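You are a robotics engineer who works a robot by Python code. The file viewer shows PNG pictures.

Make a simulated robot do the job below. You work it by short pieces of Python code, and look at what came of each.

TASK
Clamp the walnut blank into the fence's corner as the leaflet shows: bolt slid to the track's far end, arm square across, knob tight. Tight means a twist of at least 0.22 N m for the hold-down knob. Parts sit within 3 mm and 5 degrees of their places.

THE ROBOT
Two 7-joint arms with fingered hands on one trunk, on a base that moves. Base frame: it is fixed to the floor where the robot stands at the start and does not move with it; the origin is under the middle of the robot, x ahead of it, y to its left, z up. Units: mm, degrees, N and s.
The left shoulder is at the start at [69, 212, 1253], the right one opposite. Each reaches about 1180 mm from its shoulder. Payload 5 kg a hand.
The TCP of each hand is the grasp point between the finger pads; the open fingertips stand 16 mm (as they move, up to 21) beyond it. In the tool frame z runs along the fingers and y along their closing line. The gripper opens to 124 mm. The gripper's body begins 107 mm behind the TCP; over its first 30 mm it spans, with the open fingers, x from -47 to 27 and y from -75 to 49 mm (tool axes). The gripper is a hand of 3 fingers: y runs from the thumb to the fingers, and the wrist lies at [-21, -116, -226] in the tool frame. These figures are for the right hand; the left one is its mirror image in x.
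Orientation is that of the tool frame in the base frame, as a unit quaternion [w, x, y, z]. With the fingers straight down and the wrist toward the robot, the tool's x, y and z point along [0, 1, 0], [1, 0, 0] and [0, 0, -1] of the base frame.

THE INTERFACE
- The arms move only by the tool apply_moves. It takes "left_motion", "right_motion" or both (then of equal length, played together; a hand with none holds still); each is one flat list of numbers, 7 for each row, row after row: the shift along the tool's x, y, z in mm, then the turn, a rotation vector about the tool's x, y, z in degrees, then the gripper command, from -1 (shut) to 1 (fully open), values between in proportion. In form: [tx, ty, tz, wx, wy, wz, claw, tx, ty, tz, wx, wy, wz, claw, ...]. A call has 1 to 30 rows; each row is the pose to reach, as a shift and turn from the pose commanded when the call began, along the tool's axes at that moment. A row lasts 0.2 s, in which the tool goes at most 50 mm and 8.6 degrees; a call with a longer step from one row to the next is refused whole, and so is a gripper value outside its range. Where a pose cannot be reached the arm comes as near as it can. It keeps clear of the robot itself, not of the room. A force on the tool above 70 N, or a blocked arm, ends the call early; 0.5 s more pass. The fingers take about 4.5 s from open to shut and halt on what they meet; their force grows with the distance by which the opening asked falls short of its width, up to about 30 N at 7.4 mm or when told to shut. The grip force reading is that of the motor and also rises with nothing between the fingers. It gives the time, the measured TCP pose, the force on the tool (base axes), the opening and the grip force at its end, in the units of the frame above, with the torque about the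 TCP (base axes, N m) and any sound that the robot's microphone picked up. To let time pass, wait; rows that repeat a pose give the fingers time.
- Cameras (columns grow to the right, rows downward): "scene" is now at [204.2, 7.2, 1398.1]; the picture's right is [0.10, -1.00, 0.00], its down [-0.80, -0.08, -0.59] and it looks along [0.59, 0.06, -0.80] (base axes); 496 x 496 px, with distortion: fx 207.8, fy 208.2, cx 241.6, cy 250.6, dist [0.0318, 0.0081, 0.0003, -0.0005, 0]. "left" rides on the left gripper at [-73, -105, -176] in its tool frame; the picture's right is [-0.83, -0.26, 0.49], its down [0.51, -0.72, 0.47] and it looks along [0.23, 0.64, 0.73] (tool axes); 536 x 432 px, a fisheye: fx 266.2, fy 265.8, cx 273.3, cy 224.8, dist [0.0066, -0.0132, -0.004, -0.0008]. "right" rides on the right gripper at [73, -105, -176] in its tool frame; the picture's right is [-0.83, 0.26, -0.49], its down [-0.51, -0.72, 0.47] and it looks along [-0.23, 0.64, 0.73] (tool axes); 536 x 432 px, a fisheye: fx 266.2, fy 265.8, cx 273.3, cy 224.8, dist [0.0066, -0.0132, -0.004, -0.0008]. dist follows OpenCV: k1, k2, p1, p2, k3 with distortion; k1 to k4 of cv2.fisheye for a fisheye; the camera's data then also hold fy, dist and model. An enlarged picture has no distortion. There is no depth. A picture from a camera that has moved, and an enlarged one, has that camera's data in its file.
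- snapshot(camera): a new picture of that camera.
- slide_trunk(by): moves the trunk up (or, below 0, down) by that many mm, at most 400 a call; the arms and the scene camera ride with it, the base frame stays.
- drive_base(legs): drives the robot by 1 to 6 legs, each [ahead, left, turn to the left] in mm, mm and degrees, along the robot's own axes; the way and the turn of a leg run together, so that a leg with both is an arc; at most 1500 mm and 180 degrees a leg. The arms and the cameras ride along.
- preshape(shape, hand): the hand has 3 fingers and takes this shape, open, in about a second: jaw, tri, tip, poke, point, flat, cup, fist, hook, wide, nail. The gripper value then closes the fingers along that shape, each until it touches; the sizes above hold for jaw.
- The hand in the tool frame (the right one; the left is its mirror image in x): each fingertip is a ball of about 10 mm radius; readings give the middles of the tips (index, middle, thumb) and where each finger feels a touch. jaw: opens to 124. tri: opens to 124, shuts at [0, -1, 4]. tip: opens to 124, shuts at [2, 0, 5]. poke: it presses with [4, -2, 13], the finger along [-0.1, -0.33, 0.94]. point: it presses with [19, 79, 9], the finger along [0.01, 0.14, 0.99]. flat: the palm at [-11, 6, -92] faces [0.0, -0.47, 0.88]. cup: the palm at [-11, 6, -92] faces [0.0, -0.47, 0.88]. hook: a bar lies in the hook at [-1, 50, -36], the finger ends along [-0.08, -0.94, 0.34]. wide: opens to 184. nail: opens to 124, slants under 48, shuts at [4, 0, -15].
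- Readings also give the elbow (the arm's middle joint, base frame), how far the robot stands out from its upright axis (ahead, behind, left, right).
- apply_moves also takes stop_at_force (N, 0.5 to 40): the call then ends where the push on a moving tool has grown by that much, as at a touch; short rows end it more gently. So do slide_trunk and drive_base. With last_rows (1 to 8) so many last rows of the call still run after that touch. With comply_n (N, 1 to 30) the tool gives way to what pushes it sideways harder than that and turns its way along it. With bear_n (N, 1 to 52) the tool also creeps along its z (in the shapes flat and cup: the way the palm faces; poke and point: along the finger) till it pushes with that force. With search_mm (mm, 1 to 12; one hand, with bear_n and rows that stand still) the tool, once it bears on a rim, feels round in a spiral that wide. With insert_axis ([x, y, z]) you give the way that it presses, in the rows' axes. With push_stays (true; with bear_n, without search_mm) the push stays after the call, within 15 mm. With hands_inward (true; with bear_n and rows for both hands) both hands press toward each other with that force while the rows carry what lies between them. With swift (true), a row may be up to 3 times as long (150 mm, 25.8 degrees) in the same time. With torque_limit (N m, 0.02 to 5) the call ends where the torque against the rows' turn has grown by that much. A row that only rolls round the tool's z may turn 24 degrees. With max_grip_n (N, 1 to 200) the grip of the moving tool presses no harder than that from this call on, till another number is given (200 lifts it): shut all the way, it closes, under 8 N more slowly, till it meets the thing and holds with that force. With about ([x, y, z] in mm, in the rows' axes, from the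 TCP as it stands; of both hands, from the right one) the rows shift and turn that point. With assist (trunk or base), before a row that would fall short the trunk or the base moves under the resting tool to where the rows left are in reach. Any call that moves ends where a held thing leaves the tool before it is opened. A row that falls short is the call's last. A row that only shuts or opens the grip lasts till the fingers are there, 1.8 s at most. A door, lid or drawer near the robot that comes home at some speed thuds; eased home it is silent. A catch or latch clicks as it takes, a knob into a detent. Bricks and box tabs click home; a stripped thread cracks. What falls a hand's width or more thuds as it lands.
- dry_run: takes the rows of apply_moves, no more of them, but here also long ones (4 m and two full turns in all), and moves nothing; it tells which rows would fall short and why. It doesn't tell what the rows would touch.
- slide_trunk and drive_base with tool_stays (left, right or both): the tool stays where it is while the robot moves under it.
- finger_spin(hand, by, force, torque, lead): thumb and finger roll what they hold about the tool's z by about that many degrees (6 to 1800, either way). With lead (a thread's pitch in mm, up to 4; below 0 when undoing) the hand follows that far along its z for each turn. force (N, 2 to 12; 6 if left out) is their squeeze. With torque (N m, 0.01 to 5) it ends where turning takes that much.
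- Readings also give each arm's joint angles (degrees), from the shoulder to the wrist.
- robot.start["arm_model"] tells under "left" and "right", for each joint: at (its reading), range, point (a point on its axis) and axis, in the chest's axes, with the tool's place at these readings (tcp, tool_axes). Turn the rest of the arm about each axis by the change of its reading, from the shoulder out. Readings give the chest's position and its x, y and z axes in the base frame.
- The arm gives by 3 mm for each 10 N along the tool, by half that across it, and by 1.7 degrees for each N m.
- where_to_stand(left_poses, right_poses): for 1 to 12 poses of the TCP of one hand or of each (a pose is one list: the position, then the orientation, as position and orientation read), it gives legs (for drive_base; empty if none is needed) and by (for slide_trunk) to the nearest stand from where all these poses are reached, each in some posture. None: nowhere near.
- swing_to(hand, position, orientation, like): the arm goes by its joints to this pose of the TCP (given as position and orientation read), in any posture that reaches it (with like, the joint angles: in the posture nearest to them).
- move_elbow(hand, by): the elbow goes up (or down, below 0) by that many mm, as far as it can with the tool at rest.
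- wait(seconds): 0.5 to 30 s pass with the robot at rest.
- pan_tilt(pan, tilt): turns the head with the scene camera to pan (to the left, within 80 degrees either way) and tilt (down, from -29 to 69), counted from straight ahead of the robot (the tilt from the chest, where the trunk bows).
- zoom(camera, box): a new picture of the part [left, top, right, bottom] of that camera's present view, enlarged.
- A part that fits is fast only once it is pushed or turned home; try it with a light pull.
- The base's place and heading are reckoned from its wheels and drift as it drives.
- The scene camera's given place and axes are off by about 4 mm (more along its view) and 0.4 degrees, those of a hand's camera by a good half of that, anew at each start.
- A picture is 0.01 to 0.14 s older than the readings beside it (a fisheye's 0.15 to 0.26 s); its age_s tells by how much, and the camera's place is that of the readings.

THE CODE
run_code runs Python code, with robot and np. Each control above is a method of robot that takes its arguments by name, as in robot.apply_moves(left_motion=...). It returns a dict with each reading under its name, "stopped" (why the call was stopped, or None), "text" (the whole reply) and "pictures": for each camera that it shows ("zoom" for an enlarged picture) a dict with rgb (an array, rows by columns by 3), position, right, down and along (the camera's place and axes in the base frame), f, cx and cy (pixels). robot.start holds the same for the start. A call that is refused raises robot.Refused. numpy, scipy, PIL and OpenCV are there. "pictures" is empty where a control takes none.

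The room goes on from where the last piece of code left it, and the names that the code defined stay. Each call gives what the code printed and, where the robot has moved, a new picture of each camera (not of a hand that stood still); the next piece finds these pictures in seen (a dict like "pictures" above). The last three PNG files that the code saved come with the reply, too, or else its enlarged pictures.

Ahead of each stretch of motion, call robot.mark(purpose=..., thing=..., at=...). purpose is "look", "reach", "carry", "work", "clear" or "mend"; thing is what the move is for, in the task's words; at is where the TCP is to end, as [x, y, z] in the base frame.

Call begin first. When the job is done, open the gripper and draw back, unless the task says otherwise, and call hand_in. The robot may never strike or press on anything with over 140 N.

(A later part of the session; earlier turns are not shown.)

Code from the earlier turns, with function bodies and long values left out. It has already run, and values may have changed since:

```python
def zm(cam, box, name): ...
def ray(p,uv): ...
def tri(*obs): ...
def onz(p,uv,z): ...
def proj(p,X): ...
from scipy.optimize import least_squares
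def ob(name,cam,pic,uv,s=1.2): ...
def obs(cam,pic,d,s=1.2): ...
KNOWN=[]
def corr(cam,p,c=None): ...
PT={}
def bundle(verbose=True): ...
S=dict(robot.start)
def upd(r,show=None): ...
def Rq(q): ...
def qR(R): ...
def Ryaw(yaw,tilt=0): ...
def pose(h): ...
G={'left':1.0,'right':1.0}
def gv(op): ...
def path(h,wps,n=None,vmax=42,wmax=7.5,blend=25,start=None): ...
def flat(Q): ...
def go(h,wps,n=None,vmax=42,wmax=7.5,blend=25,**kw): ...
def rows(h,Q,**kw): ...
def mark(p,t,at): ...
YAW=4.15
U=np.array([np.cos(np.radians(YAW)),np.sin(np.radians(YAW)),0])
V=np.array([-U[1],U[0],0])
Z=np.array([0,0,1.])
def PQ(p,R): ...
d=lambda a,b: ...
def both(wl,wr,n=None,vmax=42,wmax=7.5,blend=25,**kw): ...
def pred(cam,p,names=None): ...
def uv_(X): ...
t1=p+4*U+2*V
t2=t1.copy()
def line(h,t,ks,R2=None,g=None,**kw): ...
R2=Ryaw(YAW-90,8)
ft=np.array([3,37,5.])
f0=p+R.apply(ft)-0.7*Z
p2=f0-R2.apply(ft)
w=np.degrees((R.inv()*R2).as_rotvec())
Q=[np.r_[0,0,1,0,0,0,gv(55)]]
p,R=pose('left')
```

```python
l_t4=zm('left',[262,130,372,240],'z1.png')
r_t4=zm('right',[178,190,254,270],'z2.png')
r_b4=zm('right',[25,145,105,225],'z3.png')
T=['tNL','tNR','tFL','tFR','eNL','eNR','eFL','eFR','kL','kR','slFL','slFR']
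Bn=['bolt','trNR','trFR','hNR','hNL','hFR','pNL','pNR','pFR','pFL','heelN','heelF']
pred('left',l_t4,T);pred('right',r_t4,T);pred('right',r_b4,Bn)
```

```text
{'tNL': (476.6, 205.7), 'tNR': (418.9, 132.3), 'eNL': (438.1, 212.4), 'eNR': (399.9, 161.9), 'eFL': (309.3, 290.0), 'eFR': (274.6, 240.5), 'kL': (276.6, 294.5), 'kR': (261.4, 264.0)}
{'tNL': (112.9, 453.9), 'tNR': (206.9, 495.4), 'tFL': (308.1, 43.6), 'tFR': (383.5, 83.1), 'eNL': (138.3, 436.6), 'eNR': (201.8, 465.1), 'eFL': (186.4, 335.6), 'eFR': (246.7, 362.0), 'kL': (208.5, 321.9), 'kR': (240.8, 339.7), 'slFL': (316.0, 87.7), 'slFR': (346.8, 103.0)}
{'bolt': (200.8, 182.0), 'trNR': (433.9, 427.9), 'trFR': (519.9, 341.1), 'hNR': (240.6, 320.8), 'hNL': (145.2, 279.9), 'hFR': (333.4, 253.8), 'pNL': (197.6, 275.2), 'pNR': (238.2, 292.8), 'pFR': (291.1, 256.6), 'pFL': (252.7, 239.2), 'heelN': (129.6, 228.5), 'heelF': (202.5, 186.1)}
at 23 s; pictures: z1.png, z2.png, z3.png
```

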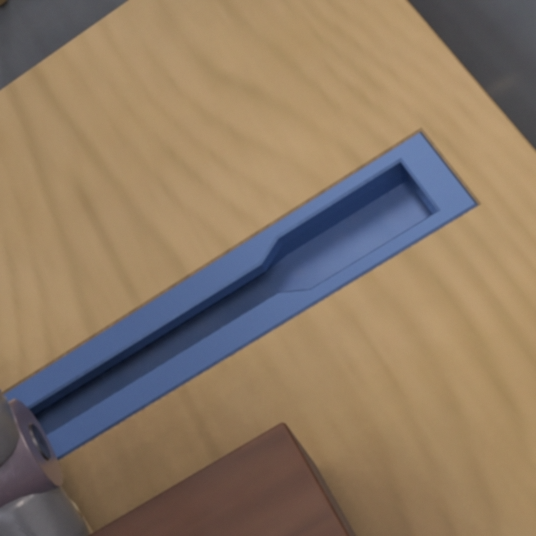

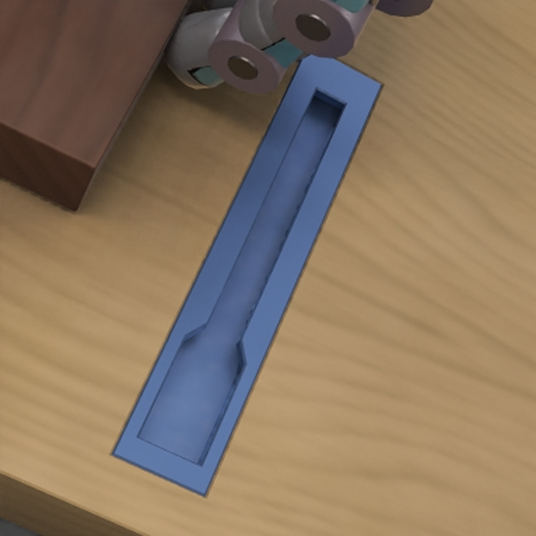

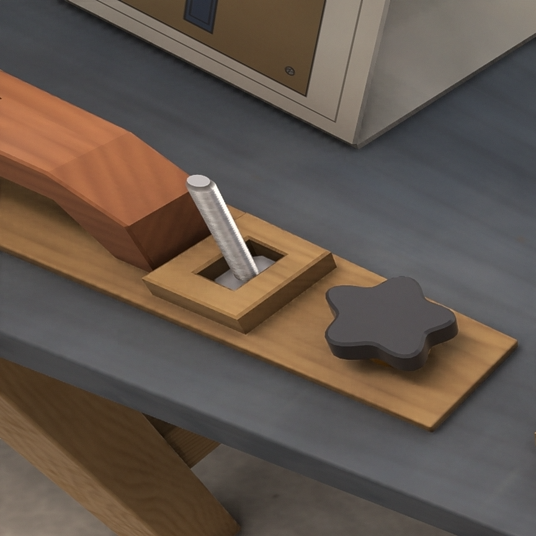

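```python
obs('left',l_t4,dict(tNL=(478,205),tNR=(420,130),eNL=(440,210.5),eNR=(402,160),eFL=(310,289),eFR=(276,239),kL=(278,292.5),kR=(262,263)),1.5)
obs('right',r_t4,dict(tNL=(112,453),tNR=(207,496),tFR=(383,84),eNL=(137,436),eNR=(202,465),eFL=(185,335),eFR=(246,362),kL=(208,322),kR=(240,339),slFL=(316,88),slFR=(347,103)))
obs('right',r_b4,dict(bolt=(199.5,181),trNR=(432,427),trFR=(518,341),hNR=(240,320),hNL=(143,278),hFR=(332,252),pNL=(196,274),pNR=(237,291.5),pFR=(289,254),pFL=(250,237),heelN=(127,227),leaf=(356,145)))
KNOWN.append(('sNL',2,824,0.5))
bundle(False)
for n in ['bolt','eNL','eNR','eFL','eFR','kL','kR','slFL','slFR','pNL','pNR','pFL','pFR','trNR']: print(n,PT[n],uv_(PT[n]))
p,R=pose('left')
mark('clear','walnut blank',[560,215,990])
r=go('left',[(p-5*V+3*Z,None,gv(66)),(p-6*V+45*Z,None,None),([690,-230,940],Ryaw(-80),None),([560,215,990],Ryaw(-45),None)],blend=10,vmax=44)
mark('reach','bolt',PT['bolt']-[0,0,6])
r=upd(robot.preshape(shape='tip',hand='right'),'right')
```

```text
rms 0.5898530516768081
scene [2.36, -0.67, 2.61, -0.11, -0.01, 0.1]
right [-0.01, -0.56, -2.76, 0.11, 0.25, -0.09]
left [1.14, -3.17, -2.73, 0.06, -0.13, 0.03]
  big hNL right [-2.1 -2. ]
bolt [597.7 -90.1 865.9] [-168.8  198.7  865.9]
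eNL [ 618.9 -374.3  824.3] [-168.3  -86.3  824.3]
eNR [ 620.2 -390.7  824.2] [-168.2 -102.7  824.2]
eFL [ 649.  -372.4  824.3] [-138.2  -86.5  824.3]
eFR [ 650.7 -388.4  824.2] [-137.6 -102.7  824.2]
kL [ 655.4 -375.5  824.3] [-132.   -90.1  824.3]
kR [ 655.6 -384.5  824.2] [-132.5  -99.1  824.2]
slFL [ 738.4 -369.5  824.2] [-48.8 -90.1 824.2]
slFR [ 739.5 -378.9  824.2] [-48.4 -99.6 824.2]
pNL [584.7 -83.8 815.3] [-181.4  206.   815.3]
pNR [585.8 -98.6 815.5] [-181.4  191.1  815.5]
pFL [610.5 -81.9 815.7] [-155.5  206.   815.7]
pFR [611.8 -96.9 815.6] [-155.3  191.   815.6]
trNR [ 575.4 -186.6  804.1] [-198.1  104.1  804.1]
left t 26.7 pos [561.3 216.1 988.7] ypr [-45.1  -0.1   0.1] F [ 1.1 -0.2  1.1] T [0.0, 0.0, 0.01] open 65.0 grip 0.0 tips [[-9.1, 42.8, 5.0], [15.5, 43.1, 4.9], [0.2, -44.3, 3.2]] stopped None
    left joints allow a turn about the tool's z of [200.0, -130.0]
right t 27.6 pos [ 534.5 -430.7 1020.1] ypr [0.  0.2 0.2] F [-0.1 -0.7 -1. ] T [0.02, 0.01, 0.01] open 116.2 grip 0.0 tips [[1.3, 71.3, 2.0], [-12.8, -3.8, -54.9], [0.5, -71.3, 1.6]] stopped None
at 28 s; pictures: scene, right, left
```

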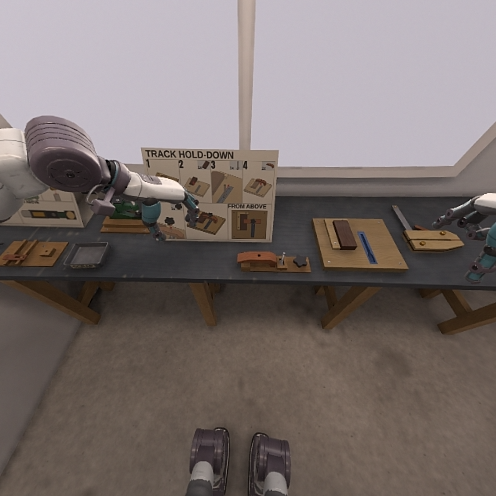

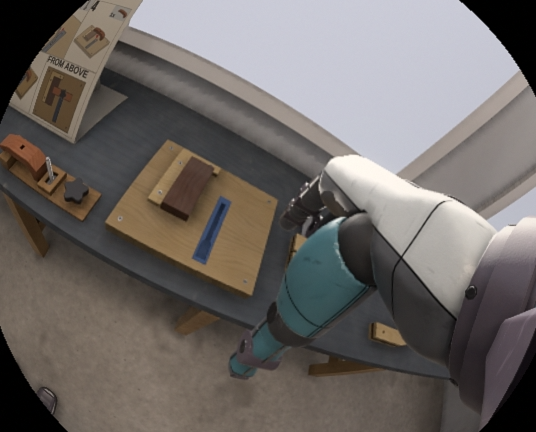

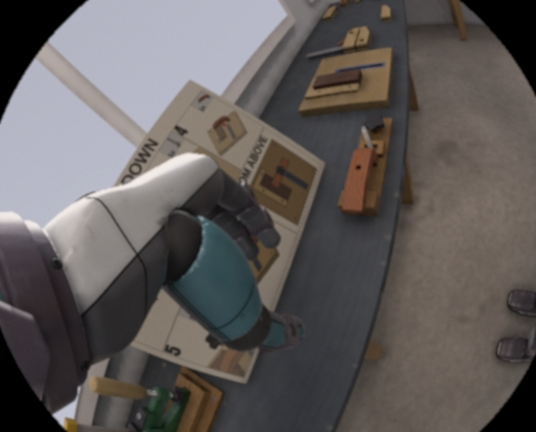

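```python
Rb=Ryaw(YAW)
tgt=PT['bolt']-1.2*V; tgt[2]=897
r=go('right',[(tgt+[-3,-14,36],Rb,gv(38)),(tgt,None,gv(34))])
r_b5=zm('right',[215,230,345,360],'z1.png')
l_b5=zm('left',[320,105,430,220],'z2.png')
r_a5=zm('right',[115,170,275,330],'z3.png')
An=['aFL','aFR','aNL','aNR','noseN','noseF','heelN','heelF','supN','supNR','supF','leaf']
pred('right',r_b5,Bn);pred('left',l_b5,Bn+An);pred('right',r_a5,An)
```

```text
right t 32.6 pos [596.9 -91.  894. ] ypr [ 4.1  0.  -0.3] F [-0.6  0.   0.8] T [-0.03, -0.01, 0.0] open 33.8 grip 0.1 tips [[2.4, 24.2, 5.6], [-12.2, -5.5, -56.4], [0.2, -26.5, 3.7]] stopped None
    right joints allow a turn about the tool's z of [20.0, -250.0]
{'bolt': (176.2, 224.5), 'trNR': (321.1, 516.9), 'trFR': (357.8, 326.2), 'hNR': (117.1, 382.1), 'hNL': (6.0, 328.9), 'hFR': (171.9, 227.7), 'pNL': (55.3, 306.1), 'pNR': (102.8, 329.1), 'pFR': (134.4, 244.4), 'pFL': (90.0, 221.8), 'heelN': (30.8, 273.9), 'heelF': (78.4, 170.8)}
{'bolt': (186.0, 161.4), 'trNR': (318.4, 104.5), 'trFR': (194.6, 125.3), 'hNR': (271.4, 211.2), 'hNL': (256.9, 269.6), 'hFR': (167.1, 221.9), 'pNL': (235.7, 253.8), 'pNR': (242.1, 228.4), 'pFR': (184.5, 234.2), 'pFL': (177.8, 258.6), 'heelN': (226.9, 246.3), 'heelF': (156.1, 251.4), 'aFL': (139.4, 339.1), 'aFR': (144.5, 320.8), 'aNL': (161.8, 338.4), 'aNR': (166.6, 320.2), 'noseN': (158.7, 498.7), 'noseF': (84.8, 491.4), 'supN': (209.3, 485.2), 'supNR': (225.4, 422.8), 'supF': (66.7, 478.7), 'leaf': (20.4, 318.5)}
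{'aFL': (246.8, 247.5), 'aFR': (273.5, 261.3), 'aNL': (231.4, 271.1), 'aNR': (258.8, 284.8), 'noseF': (63.8, 137.9), 'heelN': (372.5, 400.9), 'heelF': (408.6, 322.6), 'supN': (1.8, 283.5), 'supNR': (98.1, 330.5), 'supF': (126.1, 143.2), 'leaf': (433.9, 196.8)}
at 33 s; pictures: scene, right, z1.png, z2.png, z3.png
```

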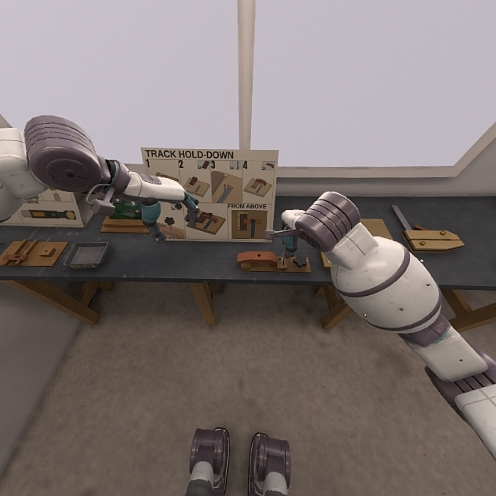

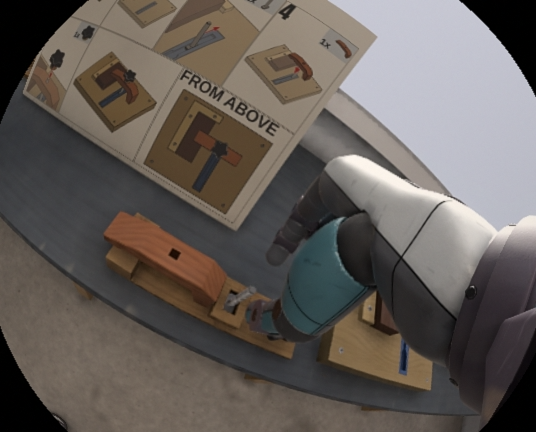

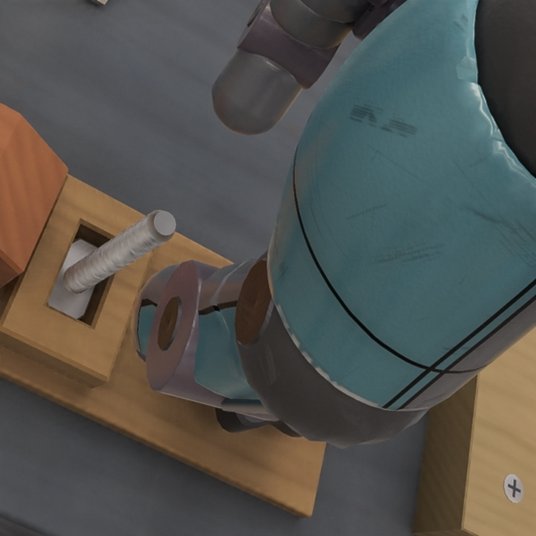

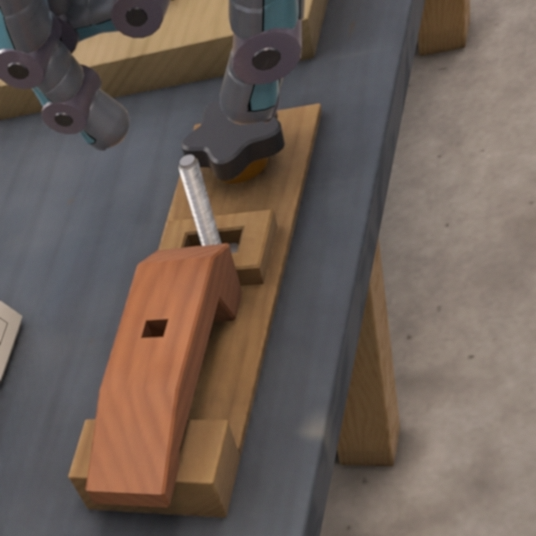

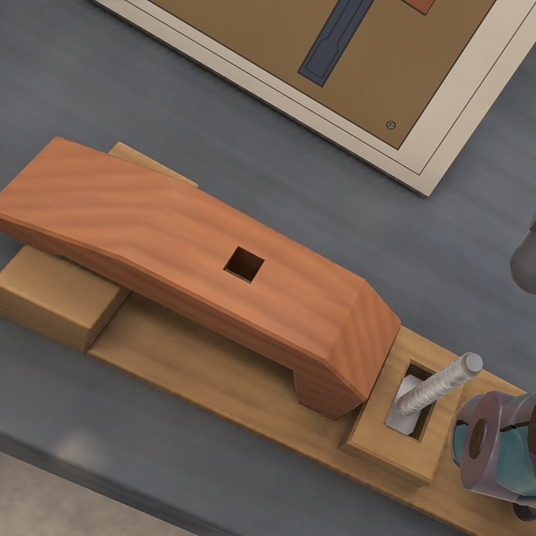

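```python
obs('right',r_b5,dict(bolt=(164.5,223.5),trNR=(312,516),hNR=(108,381),pNL=(47,305),pNR=(94,328),pFL=(81,219),heelN=(22,272),heelF=(69,168),sNL=(513.5,488.5)))
obs('right',r_a5,dict(aFL=(238,245),aFR=(265,259),aNL=(222.5,269),aNR=(251,283),noseF=(56,136),heelN=(365,400),heelF=(401,320),supNR=(90,329),supF=(119,141),leaf=(428,195),bolt=(473,362)))
obs('left',l_b5,dict(bolt=(187.5,160.5),trNR=(320,103),hNR=(272,210),hNL=(259,269),heelN=(228,245),heelF=(157,250),aFL=(141,338),aFR=(146,320),aNL=(163.5,337),aNR=(168,319),leaf=(22,317),supN=(212,484),supNR=(227,422),supF=(69,477)))
bundle(False)
p,R=pose('right')
for n in ['bolt','pNL','pNR','pFL','pFR','trNR','aFL','aFR','aNL','aNR','eNL','eNR','eFL','eFR','slFL','slFR']: print(n,PT[n],R.inv().apply(PT[n]-p))
r_b6=zm('right',[218,276,266,324],'z1.png')
```

```text
rms 0.7182177242465487
scene [0.72, -1.99, 1.68, -0.21, 0.05, 0.06]
right [3.63, -0.58, -3.1, 0.15, -0.13, -0.09]
left [0.18, -3.18, -2.81, -0.04, -0.11, -0.01]
  big trNR right [-3.1 -0.9]
  big hNR right [-3.  -1.6]
  big hNL right [-3.9 -2.7]
  big pNL right [-3.  -0.6]
  big hNR left [ 1.1 -2.5]
  big leaf left [ 3.4 -0.4]
  big supF left [ 3.8 -0.8]
  big hNL right [2.4 1.5]
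  big pFR right [1.9 2.1]
  big sNL right [3.8 1.3]
bolt [597.8 -89.4 866. ] [ 1.7  1.1 27.9]
pNL [584.6 -83.1 815.8] [  9.2 -11.7  78.1]
pNR [585.7 -97.9 816. ] [ -5.7 -11.6  78.1]
pFL [610.3 -80.8 816.3] [ 9.6 14.1 77.7]
pFR [611.7 -96.2 816. ] [-5.8 14.4 78. ]
trNR [ 575.6 -186.2  803.9] [-92.9 -28.1  90.7]
aFL [596.5  -7.7 850.5] [83.4  5.6 43. ]
aFR [597.2 -16.8 850.8] [74.2  5.7 42.8]
aNL [587.3  -8.4 850.4] [83.4 -3.6 43.1]
aNR [588.1 -17.5 850.5] [74.2 -3.4 43. ]
eNL [ 619.7 -374.9  823.8] [-284.4    2.3   71.8]
eNR [ 621.  -391.3  823.7] [-300.8    2.4   72. ]
eFL [ 649.9 -372.8  823.8] [-284.5   32.5   71.8]
eFR [ 651.6 -388.9  823.7] [-300.7   33.1   72. ]
slFL [ 739.3 -369.6  823.7] [-287.8  122.    71.9]
slFR [ 740.4 -379.1  823.7] [-297.3  122.4   71.9]
at 33 s; pictures: z1.png
```

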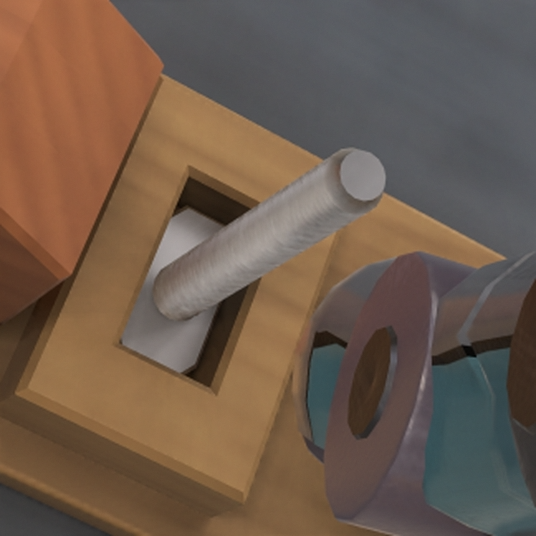

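```python
p,R=pose('right')
for t in S['right_fingertips']: print(proj(corr('right',r_b5),p+R.apply(t)),proj(corr('left',l_b5),p+R.apply(t)))
tgt=PT['bolt']-Rb.apply([1.5,-0.7,0]); tgt[2]=856
mark('reach','bolt',tgt)
r=go('right',[(tgt,Rb,gv(22))],vmax=16)
p,R=pose('right'); print(R.inv().apply(PT['bolt']-p))
r_b7=zm('right',[215,230,325,340],'z1.png')
l_b7=zm('left',[335,105,405,175],'z2.png')
pred('right',r_b7,Bn);pred('left',l_b7,Bn)
```

```text
[233.7 110.9] [119.5 130.4]
[425.8 155.1] [162.  -46.3]
[181.4 309.6] [246.  100.6]
right t 34.1 pos [598.8 -90.4 857.6] ypr [4.1 0.1 0.2] F [-1.   0.4 -0.3] T [-0.01, 0.0, -0.01] open 20.7 grip 0.1 tips [[2.9, 13.7, 2.9], [-12.4, -4.2, -57.9], [1.0, -16.3, 2.0]] stopped None
    right joints allow a turn about the tool's z of [30.0, -250.0]
[ 1.1 -0.9 -8.4]
{'bolt': (289.2, 223.4), 'trFR': (517.5, 377.8), 'hNR': (202.3, 448.6), 'hNL': (49.3, 374.4), 'hFR': (270.6, 240.6), 'pNL': (116.1, 343.8), 'pNR': (181.0, 376.0), 'pFR': (220.7, 261.9), 'pFL': (159.1, 229.7), 'heelN': (85.5, 294.9), 'heelF': (146.5, 155.6)}
{'bolt': (202.9, 213.6), 'trNR': (414.0, 122.9), 'trFR': (216.1, 155.6), 'hNR': (339.2, 292.1), 'hNL': (316.5, 385.2), 'hFR': (172.9, 308.7), 'pNL': (282.4, 360.1), 'pNR': (292.6, 319.6), 'pFR': (200.5, 328.8), 'pFL': (189.8, 368.3), 'heelN': (268.4, 347.5), 'heelF': (154.5, 357.0)}
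at 34 s; pictures: scene, right, z1.png, z2.png
```

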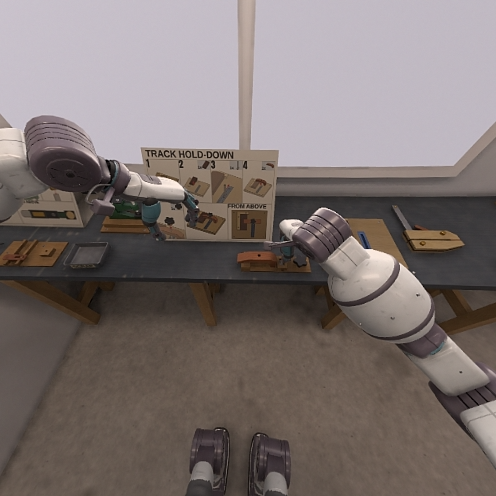

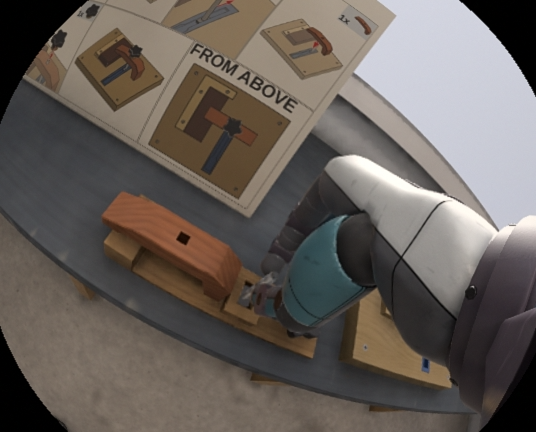

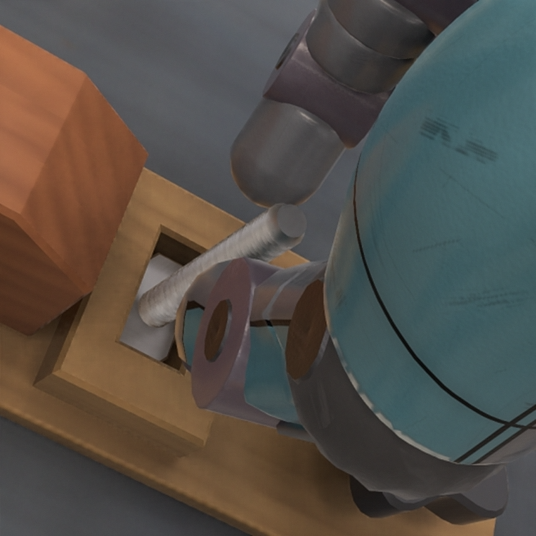

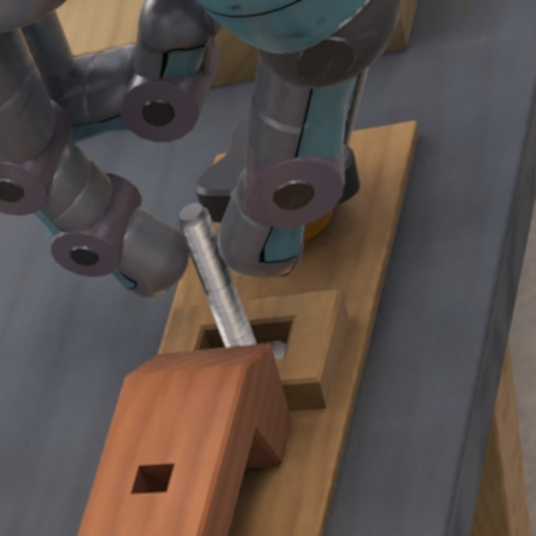

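```python
r_b7=zm('right',[215,230,325,340],'z1.png')
l_b7=zm('left',[335,105,405,175],'z2.png')
s_b7=zm('scene',[262,235,312,280],'z3.png')
pred('right',r_b7,Bn);pred('left',l_b7,Bn);pred('scene',s_b7,Bn)
```

```text
{'bolt': (289.1, 223.5), 'trFR': (517.5, 377.9), 'hNR': (202.3, 448.8), 'hNL': (49.3, 374.5), 'hFR': (270.6, 240.7), 'pNL': (116.0, 343.9), 'pNR': (180.9, 376.1), 'pFR': (220.7, 262.0), 'pFL': (159.1, 229.8), 'heelN': (85.4, 295.0), 'heelF': (146.4, 155.7)}
{'bolt': (202.9, 213.6), 'trNR': (414.0, 122.9), 'trFR': (216.1, 155.6), 'hNR': (339.2, 292.1), 'hNL': (316.5, 385.2), 'hFR': (172.9, 308.7), 'pNL': (282.4, 360.1), 'pNR': (292.6, 319.6), 'pFR': (200.5, 328.8), 'pFL': (189.8, 368.3), 'heelN': (268.4, 347.5), 'heelF': (154.5, 357.0)}
{'bolt': (220.1, 203.5), 'trNR': (485.6, 390.3), 'trFR': (456.4, 242.4), 'hNR': (253.2, 352.4), 'hNL': (149.2, 350.7), 'hFR': (239.8, 233.3), 'pNL': (176.9, 322.5), 'pNR': (222.0, 323.0), 'pFR': (214.9, 257.6), 'pFL': (169.6, 257.1), 'heelN': (142.4, 294.7), 'heelF': (137.0, 216.4)}
at 34 s; pictures: z1.png, z2.png, z3.png
```

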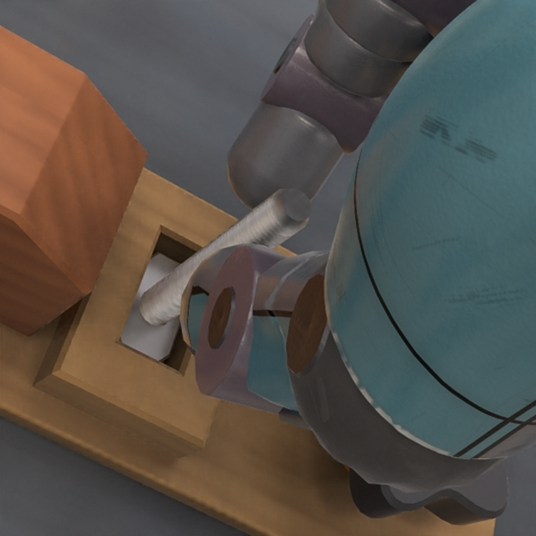

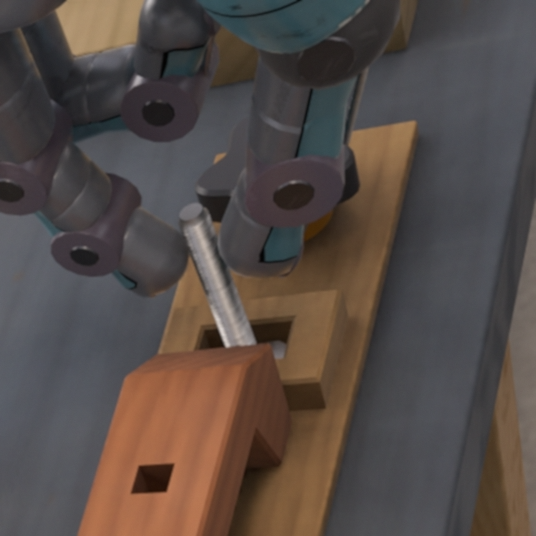

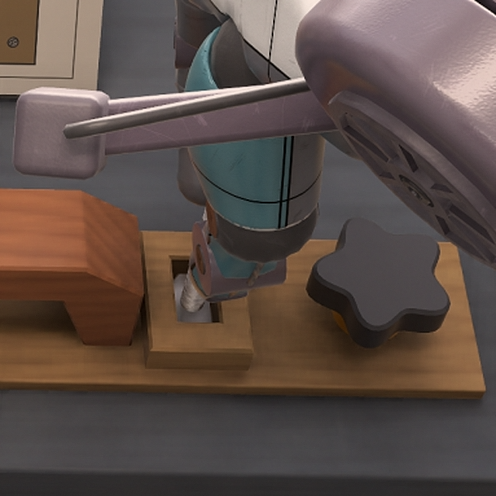

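```python
r=rows('right',[[-0.5,-2.4,1.5,0,0,0,G['right']],[-0.5,-2.4,1.5,0,0,0,-1],[-0.5,-2.4,1.5,0,0,0,-1],[-0.5,-2.4,1.5,0,0,0,-1]],max_grip_n=15)
import time; time.sleep(1)
r_b7=zm('right',[215,230,325,340],'z1.png')
l_b7=zm('left',[335,105,405,175],'z2.png')
pred('right',r_b7,Bn);pred('left',l_b7,Bn)
```

```text
right t 36.4 pos [597.5 -90.9 856.7] ypr [4.1 0.1 0.2] F [ 0.1 -0.9 -0.4] T [-0.02, -0.01, 0.02] open 2.4 grip 14.8 tips [[3.2, 11.6, 4.8], [-13.2, -5.2, -68.1], [-0.2, -9.7, 3.3]] stopped None
    right_mean force [0.11, 0.01, 0.14]
    right_touch [[1.9, 5.0, 5.2], None, [1.6, -2.8, 4.3]]
    right joints allow a turn about the tool's z of [30.0, -250.0]
{'bolt': (291.8, 208.4), 'trFR': (518.3, 366.6), 'hNR': (205.2, 434.4), 'hNL': (53.2, 360.1), 'hFR': (272.7, 229.0), 'pNL': (119.4, 330.2), 'pNR': (183.9, 362.4), 'pFR': (223.2, 249.7), 'pFL': (161.9, 217.6), 'heelN': (89.3, 280.2), 'heelF': (149.5, 142.9)}
{'bolt': (202.7, 213.9), 'trNR': (413.8, 123.1), 'trFR': (215.9, 155.9), 'hNR': (339.0, 292.4), 'hNL': (316.3, 385.5), 'hFR': (172.7, 308.9), 'pNL': (282.2, 360.4), 'pNR': (292.4, 319.9), 'pFR': (200.3, 329.1), 'pFL': (189.6, 368.6), 'heelN': (268.2, 347.8), 'heelF': (154.3, 357.3)}
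at 36 s; pictures: scene, right, z1.png, z2.png
```

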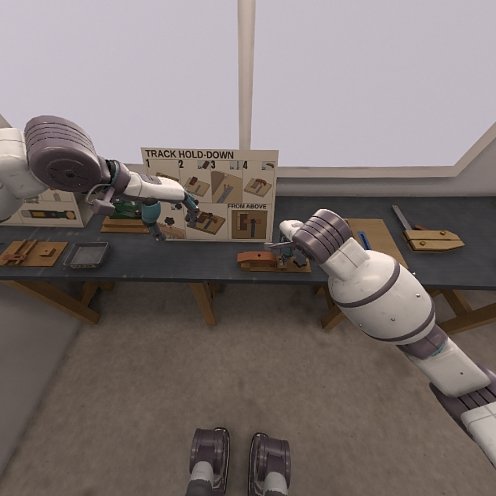

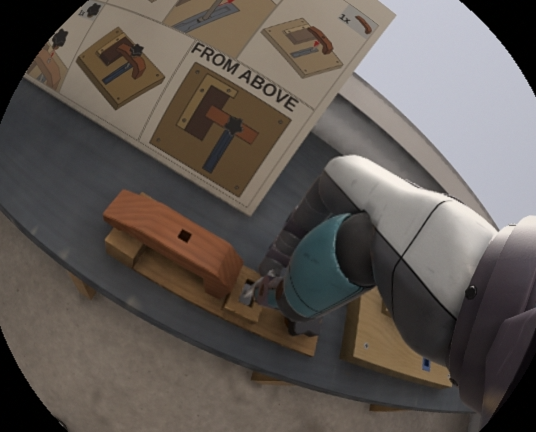

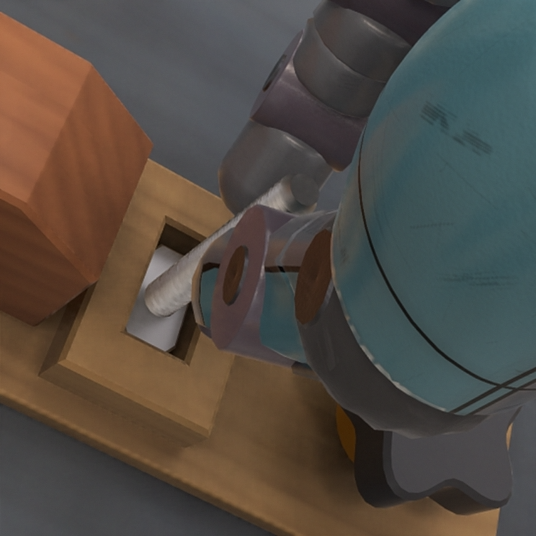

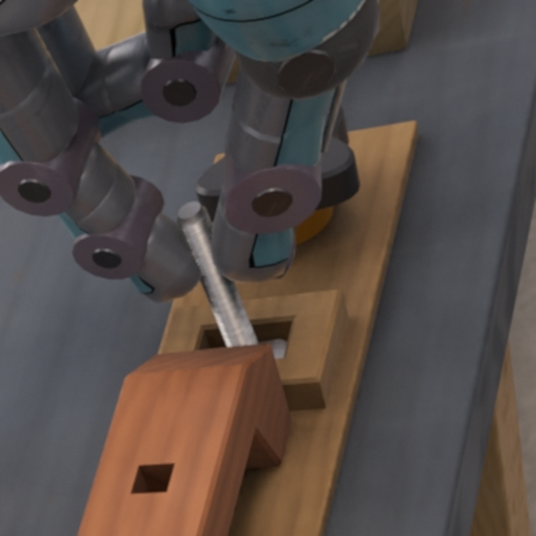

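```python
p,R=pose('right')
top,e=tri((corr('right',r_b7),(303-1.5,191+2)),(corr('left',l_b7),(190.5-2,212+2.5)))
print(top,e,top-PT['bolt'])
base=onz(corr('right',r_b7),(163-1.5,300+2),808.5); print(base,(PT['pNL']+PT['pNR']+PT['pFL']+PT['pFR'])/4)
print('earlier base',onz(corr('right',r_b6),(180,293),808.5),onz(corr('right',r_b6),(362,175),866))
BT=R.inv().apply(top-p);BB=R.inv().apply(base-p);ax=(BB-BT)/np.linalg.norm(BB-BT)
print(BT,BB,np.degrees(ax[:2]))
ent=(PT['eNL']+PT['eNR']+PT['eFL']+PT['eFR'])/4; print(ent)
c=corr('right',r_b6)
for uv in [(121,344),(170,219),(186,207),(184,374),(196,366)]: print(uv_(onz(c,uv,808.5))-uv_(onz(c,(180,293),808.5)))
```

```text
[602.  -90.2 865.5] [0.0, 0.0] [ 4.1 -0.8 -0.5]
[597.8 -90.5 808.5] [598.1 -89.5 816. ]
earlier base [597.6 -89.1 808.5] [597.7 -89.1 866. ]
[ 0.4  4.5 -8.8] [ 0.1  0.4 48.2] [-0.3 -4.2]
[ 635.6 -382.   823.8]
[-9.9  5.   0. ]
[8.8 5.4 0. ]
[11.4  3.9  0. ]
[-9.7 -4.8  0. ]
[-8. -6.  0.]
at 36 s; pictures: none, as the robot has not moved
```

```python
Rt=Ryaw(YAW,-4.0)
HB=BB+ax*4.5   # underside of the head, tool frame
tgt=ent+[0,0,8]-Rt.apply(HB)
print(tgt)
mark('carry','bolt',tgt-[0,0,17])
r=line('right',p+[-0.3,0.6,16],[.15,.4,.7,1])
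p1,R=pose('right')
r=go('right',[([p1[0],p1[1]-8,912],None,None),([tgt[0]-3,tgt[1]+25,914],Rt,None),(tgt,Rt,None)],vmax=34)
time.sleep(0.6)
r_b8=zm('right',[205,235,315,345],'z1.png')
l_b8=zm('left',[350,10,420,85],'z2.png')
s_b8=zm('scene',[355,230,400,275],'z3.png')
pred('right',r_b8,T);pred('left',l_b8,T);pred('scene',s_b8,T)
p,R=pose('right')
for X in (BT,BB): print([proj(corr(c,q),p+R.apply(X)) for c,q in (('right',r_b8),('left',l_b8),('scene',s_b8))])
```

```text
[ 631.9 -382.4  884.3]
right t 37.6 pos [596.7 -89.2 872.6] ypr [4.1 0.1 0.2] F [ 0.6  0.5 -1.1] T [-0.01, -0.01, 0.0] open 2.4 grip 14.9 tips [[3.2, 11.6, 4.8], [-13.1, -3.3, -70.5], [-0.2, -9.7, 3.3]] stopped None
    right_touch [[3.3, 4.9, 5.5], None, [1.7, -1.8, 3.6]]
    right joints allow a turn about the tool's z of [30.0, -250.0]
right t 40.6 pos [ 632.5 -381.2  885.8] ypr [ 4.  -3.8  0.1] F [-0.6 -0.1 -0.1] T [-0.03, 0.0, -0.01] open 2.4 grip 15.0 tips [[3.2, 11.6, 4.8], [-13.2, -3.1, -70.6], [1.0, -10.2, 4.3]] stopped None
    right_touch [[3.0, 5.0, 5.5], None, [2.6, -1.4, 3.8]]
    right joints allow a turn about the tool's z of [70.0, -210.0]
{'tNL': (99.2, 361.5), 'tNR': (198.6, 409.5), 'eNL': (125.2, 339.7), 'eNR': (191.9, 372.3), 'eFL': (171.9, 219.7), 'eFR': (232.4, 249.3), 'kL': (193.5, 204.4), 'kR': (225.7, 223.7)}
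{'tNL': (204.3, 427.5), 'tNR': (210.4, 404.8), 'tFL': (1.2, 492.0), 'tFR': (8.9, 471.6), 'eNL': (194.2, 427.6), 'eNR': (198.4, 412.2), 'eFL': (145.9, 442.9), 'eFR': (149.6, 428.3), 'kL': (137.4, 442.7), 'kR': (140.7, 434.2), 'slFL': (20.3, 480.4), 'slFR': (22.9, 472.3)}
{'tNL': (171.7, 372.5), 'tNR': (254.1, 374.0), 'tFL': (28.4, 15.7), 'tFR': (101.3, 16.6), 'eNL': (176.3, 353.9), 'eNR': (232.2, 354.8), 'eFL': (143.1, 270.3), 'eFR': (196.1, 270.0), 'kL': (148.1, 254.0), 'kR': (178.5, 255.9), 'slFL': (62.6, 46.1), 'slFR': (91.8, 45.8)}
[array([341.5, 158.3]), array([152.5, 313.2]), array([309.5, 163.5])]
[array([204.7, 267.1]), array([167.3, 408.2]), array([205.4, 283.4])]
at 41 s; pictures: scene, right, z1.png, z2.png, z3.png
```

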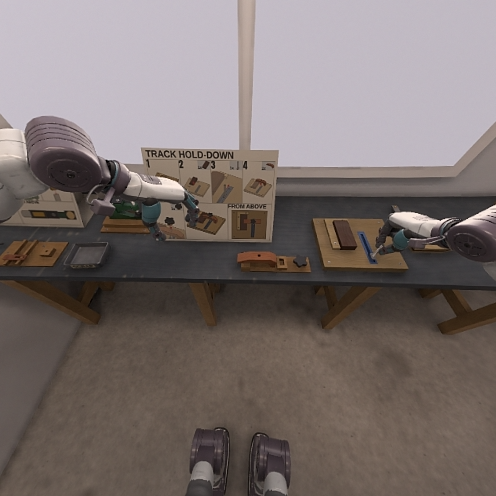

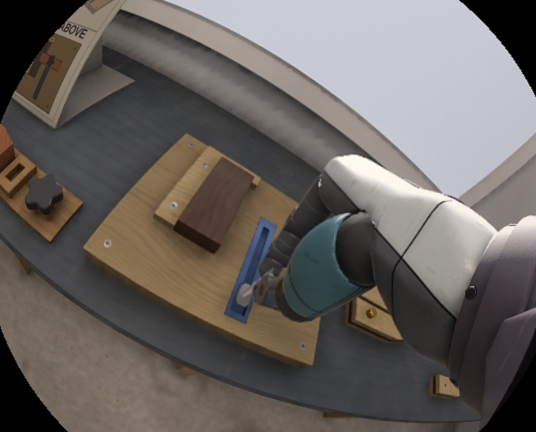

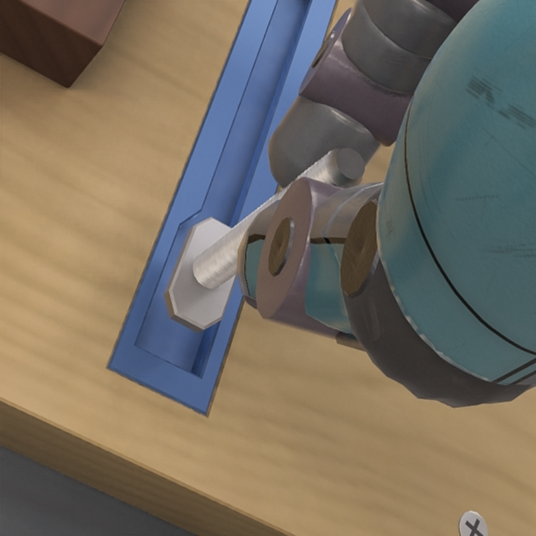

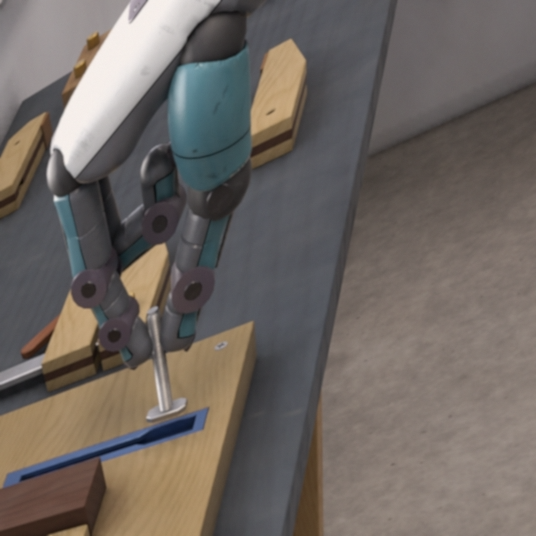

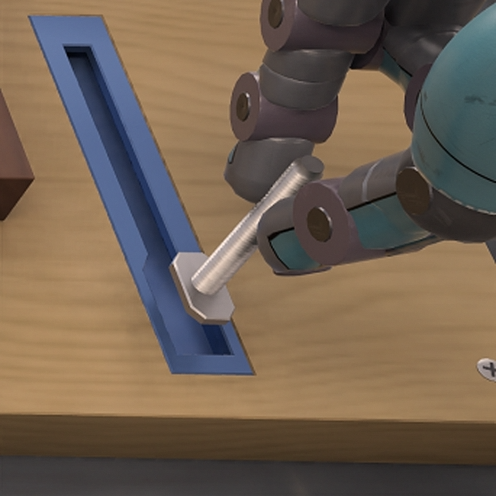

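```python
def local(cam,pic,dct):
    """camera shifted across its line of sight so that known points match"""
    c=corr(cam,pic); m=np.mean([PT[n] for n in dct],0)-c['position']; m/=np.linalg.norm(m)
    def res(x):
        q=dict(c);q['position']=c['position']+x
        return np.r_[np.concatenate([proj(q,PT[n])-np.array(uv) for n,uv in dct.items()]),x@m*1.0]
    s=least_squares(res,np.zeros(3)); q=dict(c);q['position']=c['position']+s.x
    print(cam,'shift',s.x,'res',np.abs(s.fun).max().round(1)); return q
cr=local('right',r_b8,dict(tNL=(107,367),tNR=(208,416),eNL=(134,345),eNR=(201,377),eFL=(180,224),kL=(202,209),sNR=(474,528)))
cs=local('scene',s_b8,dict(tNL=(171,374),tNR=(255,375),tFL=(28,15),tFR=(102,16),slFL=(62,45),slFR=(91,45),eNR=(233,355),eNL=(176,355),eFL=(143,271)))
cl=local('left',l_b8,dict(tNL=(203,429),tNR=(209,407),tFR=(8,473),sNR=(221,346)))
H,e=tri((cr,(207,271)),(cs,(203,286.5)),(cl,(166,408)));print(H,e,uv_(H),uv_(ent))
Tp,e=tri((cr,(347,164)),(cs,(312,165)),(cl,(152.5,312)));print(Tp,e,uv_(Tp))
for uv in [(193,226),(168,291),(176,311),(204,325),(219,316),(212,217)]: print(uv_(onz(cr,uv,H[2]))-uv_(H))
for uv in [(178,253),(199,253),(171,266),(206,320),(229,321),(235,306)]: print(uv_(onz(cs,uv,H[2]))-uv_(H))
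```

```text
right shift [ 0.   2.2 -0.1] res 2.0
scene shift [ 0.7 -0.6 -0.8] res 1.2
left shift [-0.8 -0.5  0.6] res 0.4
[ 634.6 -378.9  839.5] [0.1, 0.8, 0.8] [-154.1  -92.   839.5] [-153.4  -95.2  823.8]
[ 634.5 -379.2  896.9] [0.3, 0.4, 0.4] [-154.2  -92.3  896.9]
[7.8 6.4 0. ]
[-8.1  6.6  0. ]
[-11.2   3.5   0. ]
[-11.2  -3.2   0. ]
[-7.9 -5.7  0. ]
[11.9  3.   0. ]
[11.   3.7  0. ]
[11.2 -2.5  0. ]
[6.2 7.3 0. ]
[-12.8   3.6   0. ]
[-13.   -2.9   0. ]
[-7.7 -6.5  0. ]
at 41 s; pictures: none, as the robot has not moved
```

```python
p,R=pose('right')
PB=p-2.9*V+0.3*U
mark('carry','bolt',PB-20*Z)
pts=[p+(PB-p)*.6-2*Z,PB-5*Z,PB-8*Z,PB-11*Z,PB-13.5*Z,PB-16*Z,PB-18*Z,PB-19.5*Z,PB-21*Z,PB-22.5*Z]
w=np.degrees((R.inv()*Rt).as_rotvec())
r=rows('right',[np.r_[R.inv().apply(x-p),w,-1] for x in pts],stop_at_force=2)
print(PB,pose('right')[0]-PB)
time.sleep(0.6)
r_b9=zm('right',[205,235,315,345],'z1.png')
s_b9=zm('scene',[355,230,400,275],'z3.png')
```

```text
right t 43.0 pos [ 634.2 -385.7  867.1] ypr [ 4.5 -4.2 -0. ] F [-0.8  0.5  0.4] T [0.04, 0.0, -0.01] open 2.4 grip 15.6 tips [[3.2, 11.6, 4.8], [-13.2, -3.1, -70.6], [1.5, -10.6, 3.3]] stopped stopped in row 10 (right hand): the force on the tool changed by as much as was asked; the commanded pose now lies on the row's line, as far along as the tool got
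    right_touch [[3.6, 5.7, 4.8], None, [2.6, -2.4, 3.6]]
    right joints allow a turn about the tool's z of [70.0, -210.0]
    stopped in row 10 (right hand) the force on the tool changed by as much as was asked; the commanded pose now lies on the row's line, as far along as the tool got
[ 633.  -384.1  885.8] [  1.2  -1.6 -18.7]
at 43 s; pictures: scene, right, z1.png, z3.png
```

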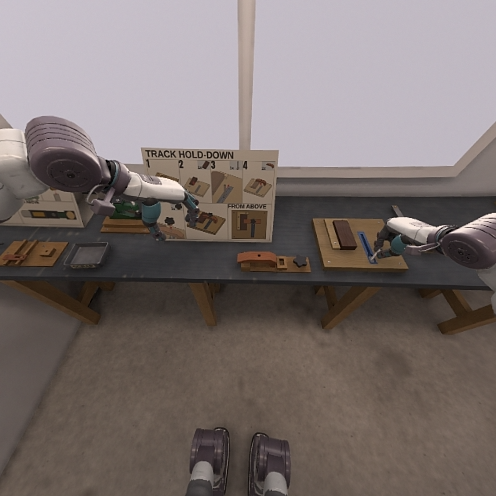

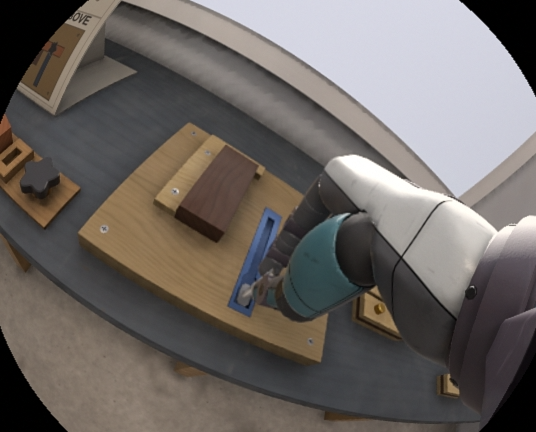

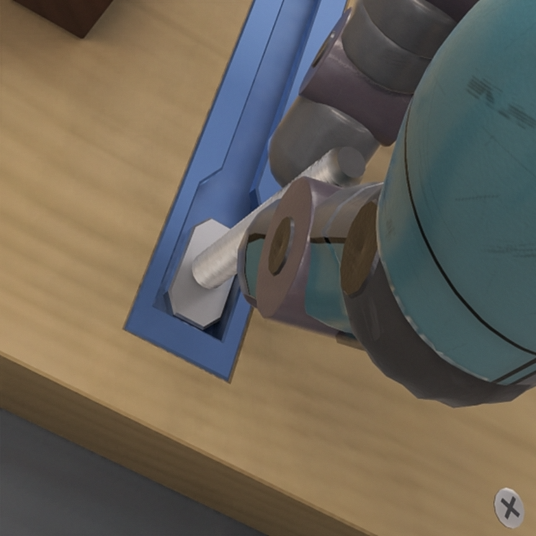

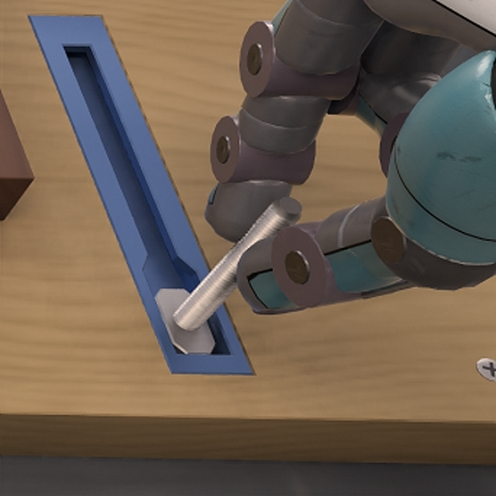

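```python
l_b9=zm('left',[350,35,400,85],'z2.png')
pred('left',l_b9,T+['sNR'])
cr=local('right',r_b9,dict(tNL=(123,328),tNR=(230,382),eNL=(152,306),eNR=(222,340),eFL=(200,183),kL=(222,168),sNR=(510,507)))
cs=local('scene',s_b9,dict(tNL=(171,374),tNR=(255,375),tFL=(28,15),tFR=(102,16),slFL=(62,45),slFR=(91,45),eNR=(233,355),eNL=(176,355),eFL=(143,271),eFR=(198,272)))
H,e=tri((cr,(207,273)),(cs,(184,323)));print(H,e,uv_(H),uv_(ent))
Tp,e=tri((cr,(347,163)),(cs,(289,208)));print(Tp,e,uv_(Tp))
print(uv_((PT['slFL']+PT['slFR'])/2),uv_((PT['kL']+PT['kR'])/2),uv_((PT['tFL']+PT['tFR'])/2),uv_((PT['tNL']+PT['tNR'])/2))
```

```text
{'tNL': (306.6, 343.6), 'tNR': (317.4, 303.4), 'eNL': (288.8, 343.7), 'eNR': (296.2, 316.5), 'eFL': (203.3, 370.7), 'eFR': (209.9, 345.1), 'kL': (188.3, 370.4), 'kR': (194.1, 355.4), 'sNR': (339.2, 195.7)}
right shift [-0.2 -0.4  0.4] res 1.7
scene shift [ 0.9 -0.5 -0.9] res 1.6
[ 636.  -384.3  817.6] [0.1, 0.1] [-153.1  -97.5  817.6] [-153.4  -95.2  823.8]
[ 634.7 -383.6  877.3] [0.0, 0.0] [-154.4  -96.7  877.3]
[-48.8 -95.1 823.7] [-132.5  -95.2  823.8] [-35.8 -95.1 823.7] [-175.2  -95.4  823.8]
at 43 s; pictures: z2.png
```

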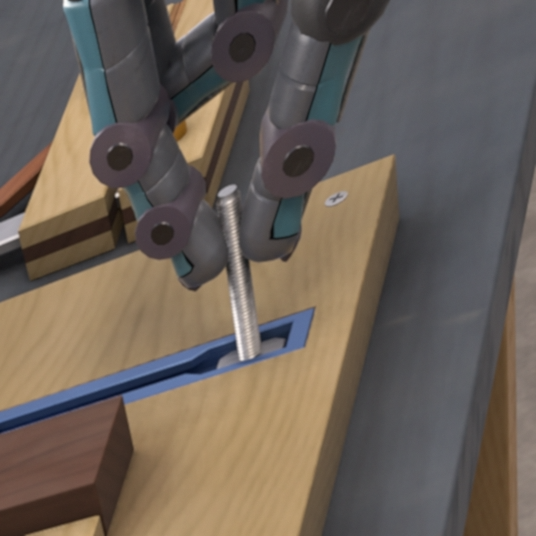

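```python
cl=local('left',l_b9,dict(tNL=(305,347),tNR=(315,307),eNR=(294,320),sNR=(336,199)))
H,e=tri((cr,(207,273)),(cs,(184,323)),(cl,(250,353)));print(H,e,uv_(H))
Tp,e=tri((cr,(347,163)),(cs,(289,208)),(cl,(228,190)));print(Tp,e,uv_(Tp))
p,R=pose('right'); print(uv_(p))
dv=-95.2-(uv_(H)[1]+uv_(Tp)[1])/2; print('dv',dv)
PS=p+dv*V+0.3*Z
mark('work','bolt',PS+98*U)
w=np.degrees((R.inv()*Rt).as_rotvec())
r=rows('right',[np.r_[R.inv().apply(PS+s*U-p),w,-1] for s in [2,5,8,12,16,20,25,30,35,40,45,50,55,60,65,70,75,80,84,88,91,94,96.5,99,101,103,105]],stop_at_force=2.5)
print(uv_(pose('right')[0]),uv_(PS))
time.sleep(0.6)
r_b10=zm('right',[185,225,325,365],'z1.png')
l_b10=zm('left',[335,35,395,90],'z2.png')
s_b10=zm('scene',[345,215,400,270],'z3.png')
pred('right',r_b10,T);pred('left',l_b10,T);pred('scene',s_b10,T)
```

```text
left shift [-0.8 -0.6  0.7] res 0.9
[ 634.8 -383.3  820.1] [0.4, 0.7, 0.7] [-154.2  -96.5  820.1]
[ 634.3 -383.3  878.1] [0.2, 0.2, 0.4] [-154.7  -96.4  878.1]
[-155.   -98.8  867.1]
dv 1.2245225839831022
right t 48.0 pos [ 721.9 -378.2  865.3] ypr [ 4.1 -3.9  0. ] F [ 0.4 -0.3 -0.9] T [0.01, 0.0, -0.01] open 2.1 grip 14.4 tips [[3.2, 11.6, 4.8], [-12.6, -3.2, -71.3], [0.8, -10.4, 4.0]] stopped stopped in row 22 (right hand): the force on the tool changed by as much as was asked; the commanded pose now lies on the row's line, as far along as the tool got
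    right_touch [[3.3, 5.3, 5.1], None, [3.1, -2.4, 4.7]]
    right joints allow a turn about the tool's z of [70.0, -200.0]
    stopped in row 22 (right hand) the force on the tool changed by as much as was asked; the commanded pose now lies on the row's line, as far along as the tool got
[-67.  -97.7 865.3] [-155.   -97.6  867.4]
{'tFL': (251.5, 125.4), 'tFR': (319.1, 162.1), 'eFL': (127.0, 503.0), 'eFR': (192.4, 527.5), 'kL': (152.0, 479.1), 'kR': (186.4, 496.6), 'slFL': (259.4, 172.5), 'slFR': (287.7, 186.5)}
{'tNL': (372.1, 311.4), 'tNR': (382.2, 273.5), 'tFL': (34.5, 418.6), 'tFR': (47.2, 384.7), 'eNL': (355.3, 311.5), 'eNR': (362.3, 285.9), 'eFL': (274.9, 336.9), 'eFR': (281.1, 312.7), 'kL': (260.8, 336.6), 'kR': (266.3, 322.4), 'slFL': (66.1, 399.3), 'slFR': (70.5, 385.9)}
{'tNL': (229.4, 439.8), 'tNR': (296.6, 441.0), 'tFL': (112.4, 148.7), 'tFR': (172.0, 149.3), 'eNL': (233.2, 424.6), 'eNR': (278.8, 425.4), 'eFL': (206.0, 356.4), 'eFR': (249.3, 356.1), 'kL': (210.1, 343.1), 'kR': (234.9, 344.7), 'slFL': (140.4, 173.5), 'slFR': (164.2, 173.2)}
at 48 s; pictures: scene, right, z1.png, z2.png, z3.png
```

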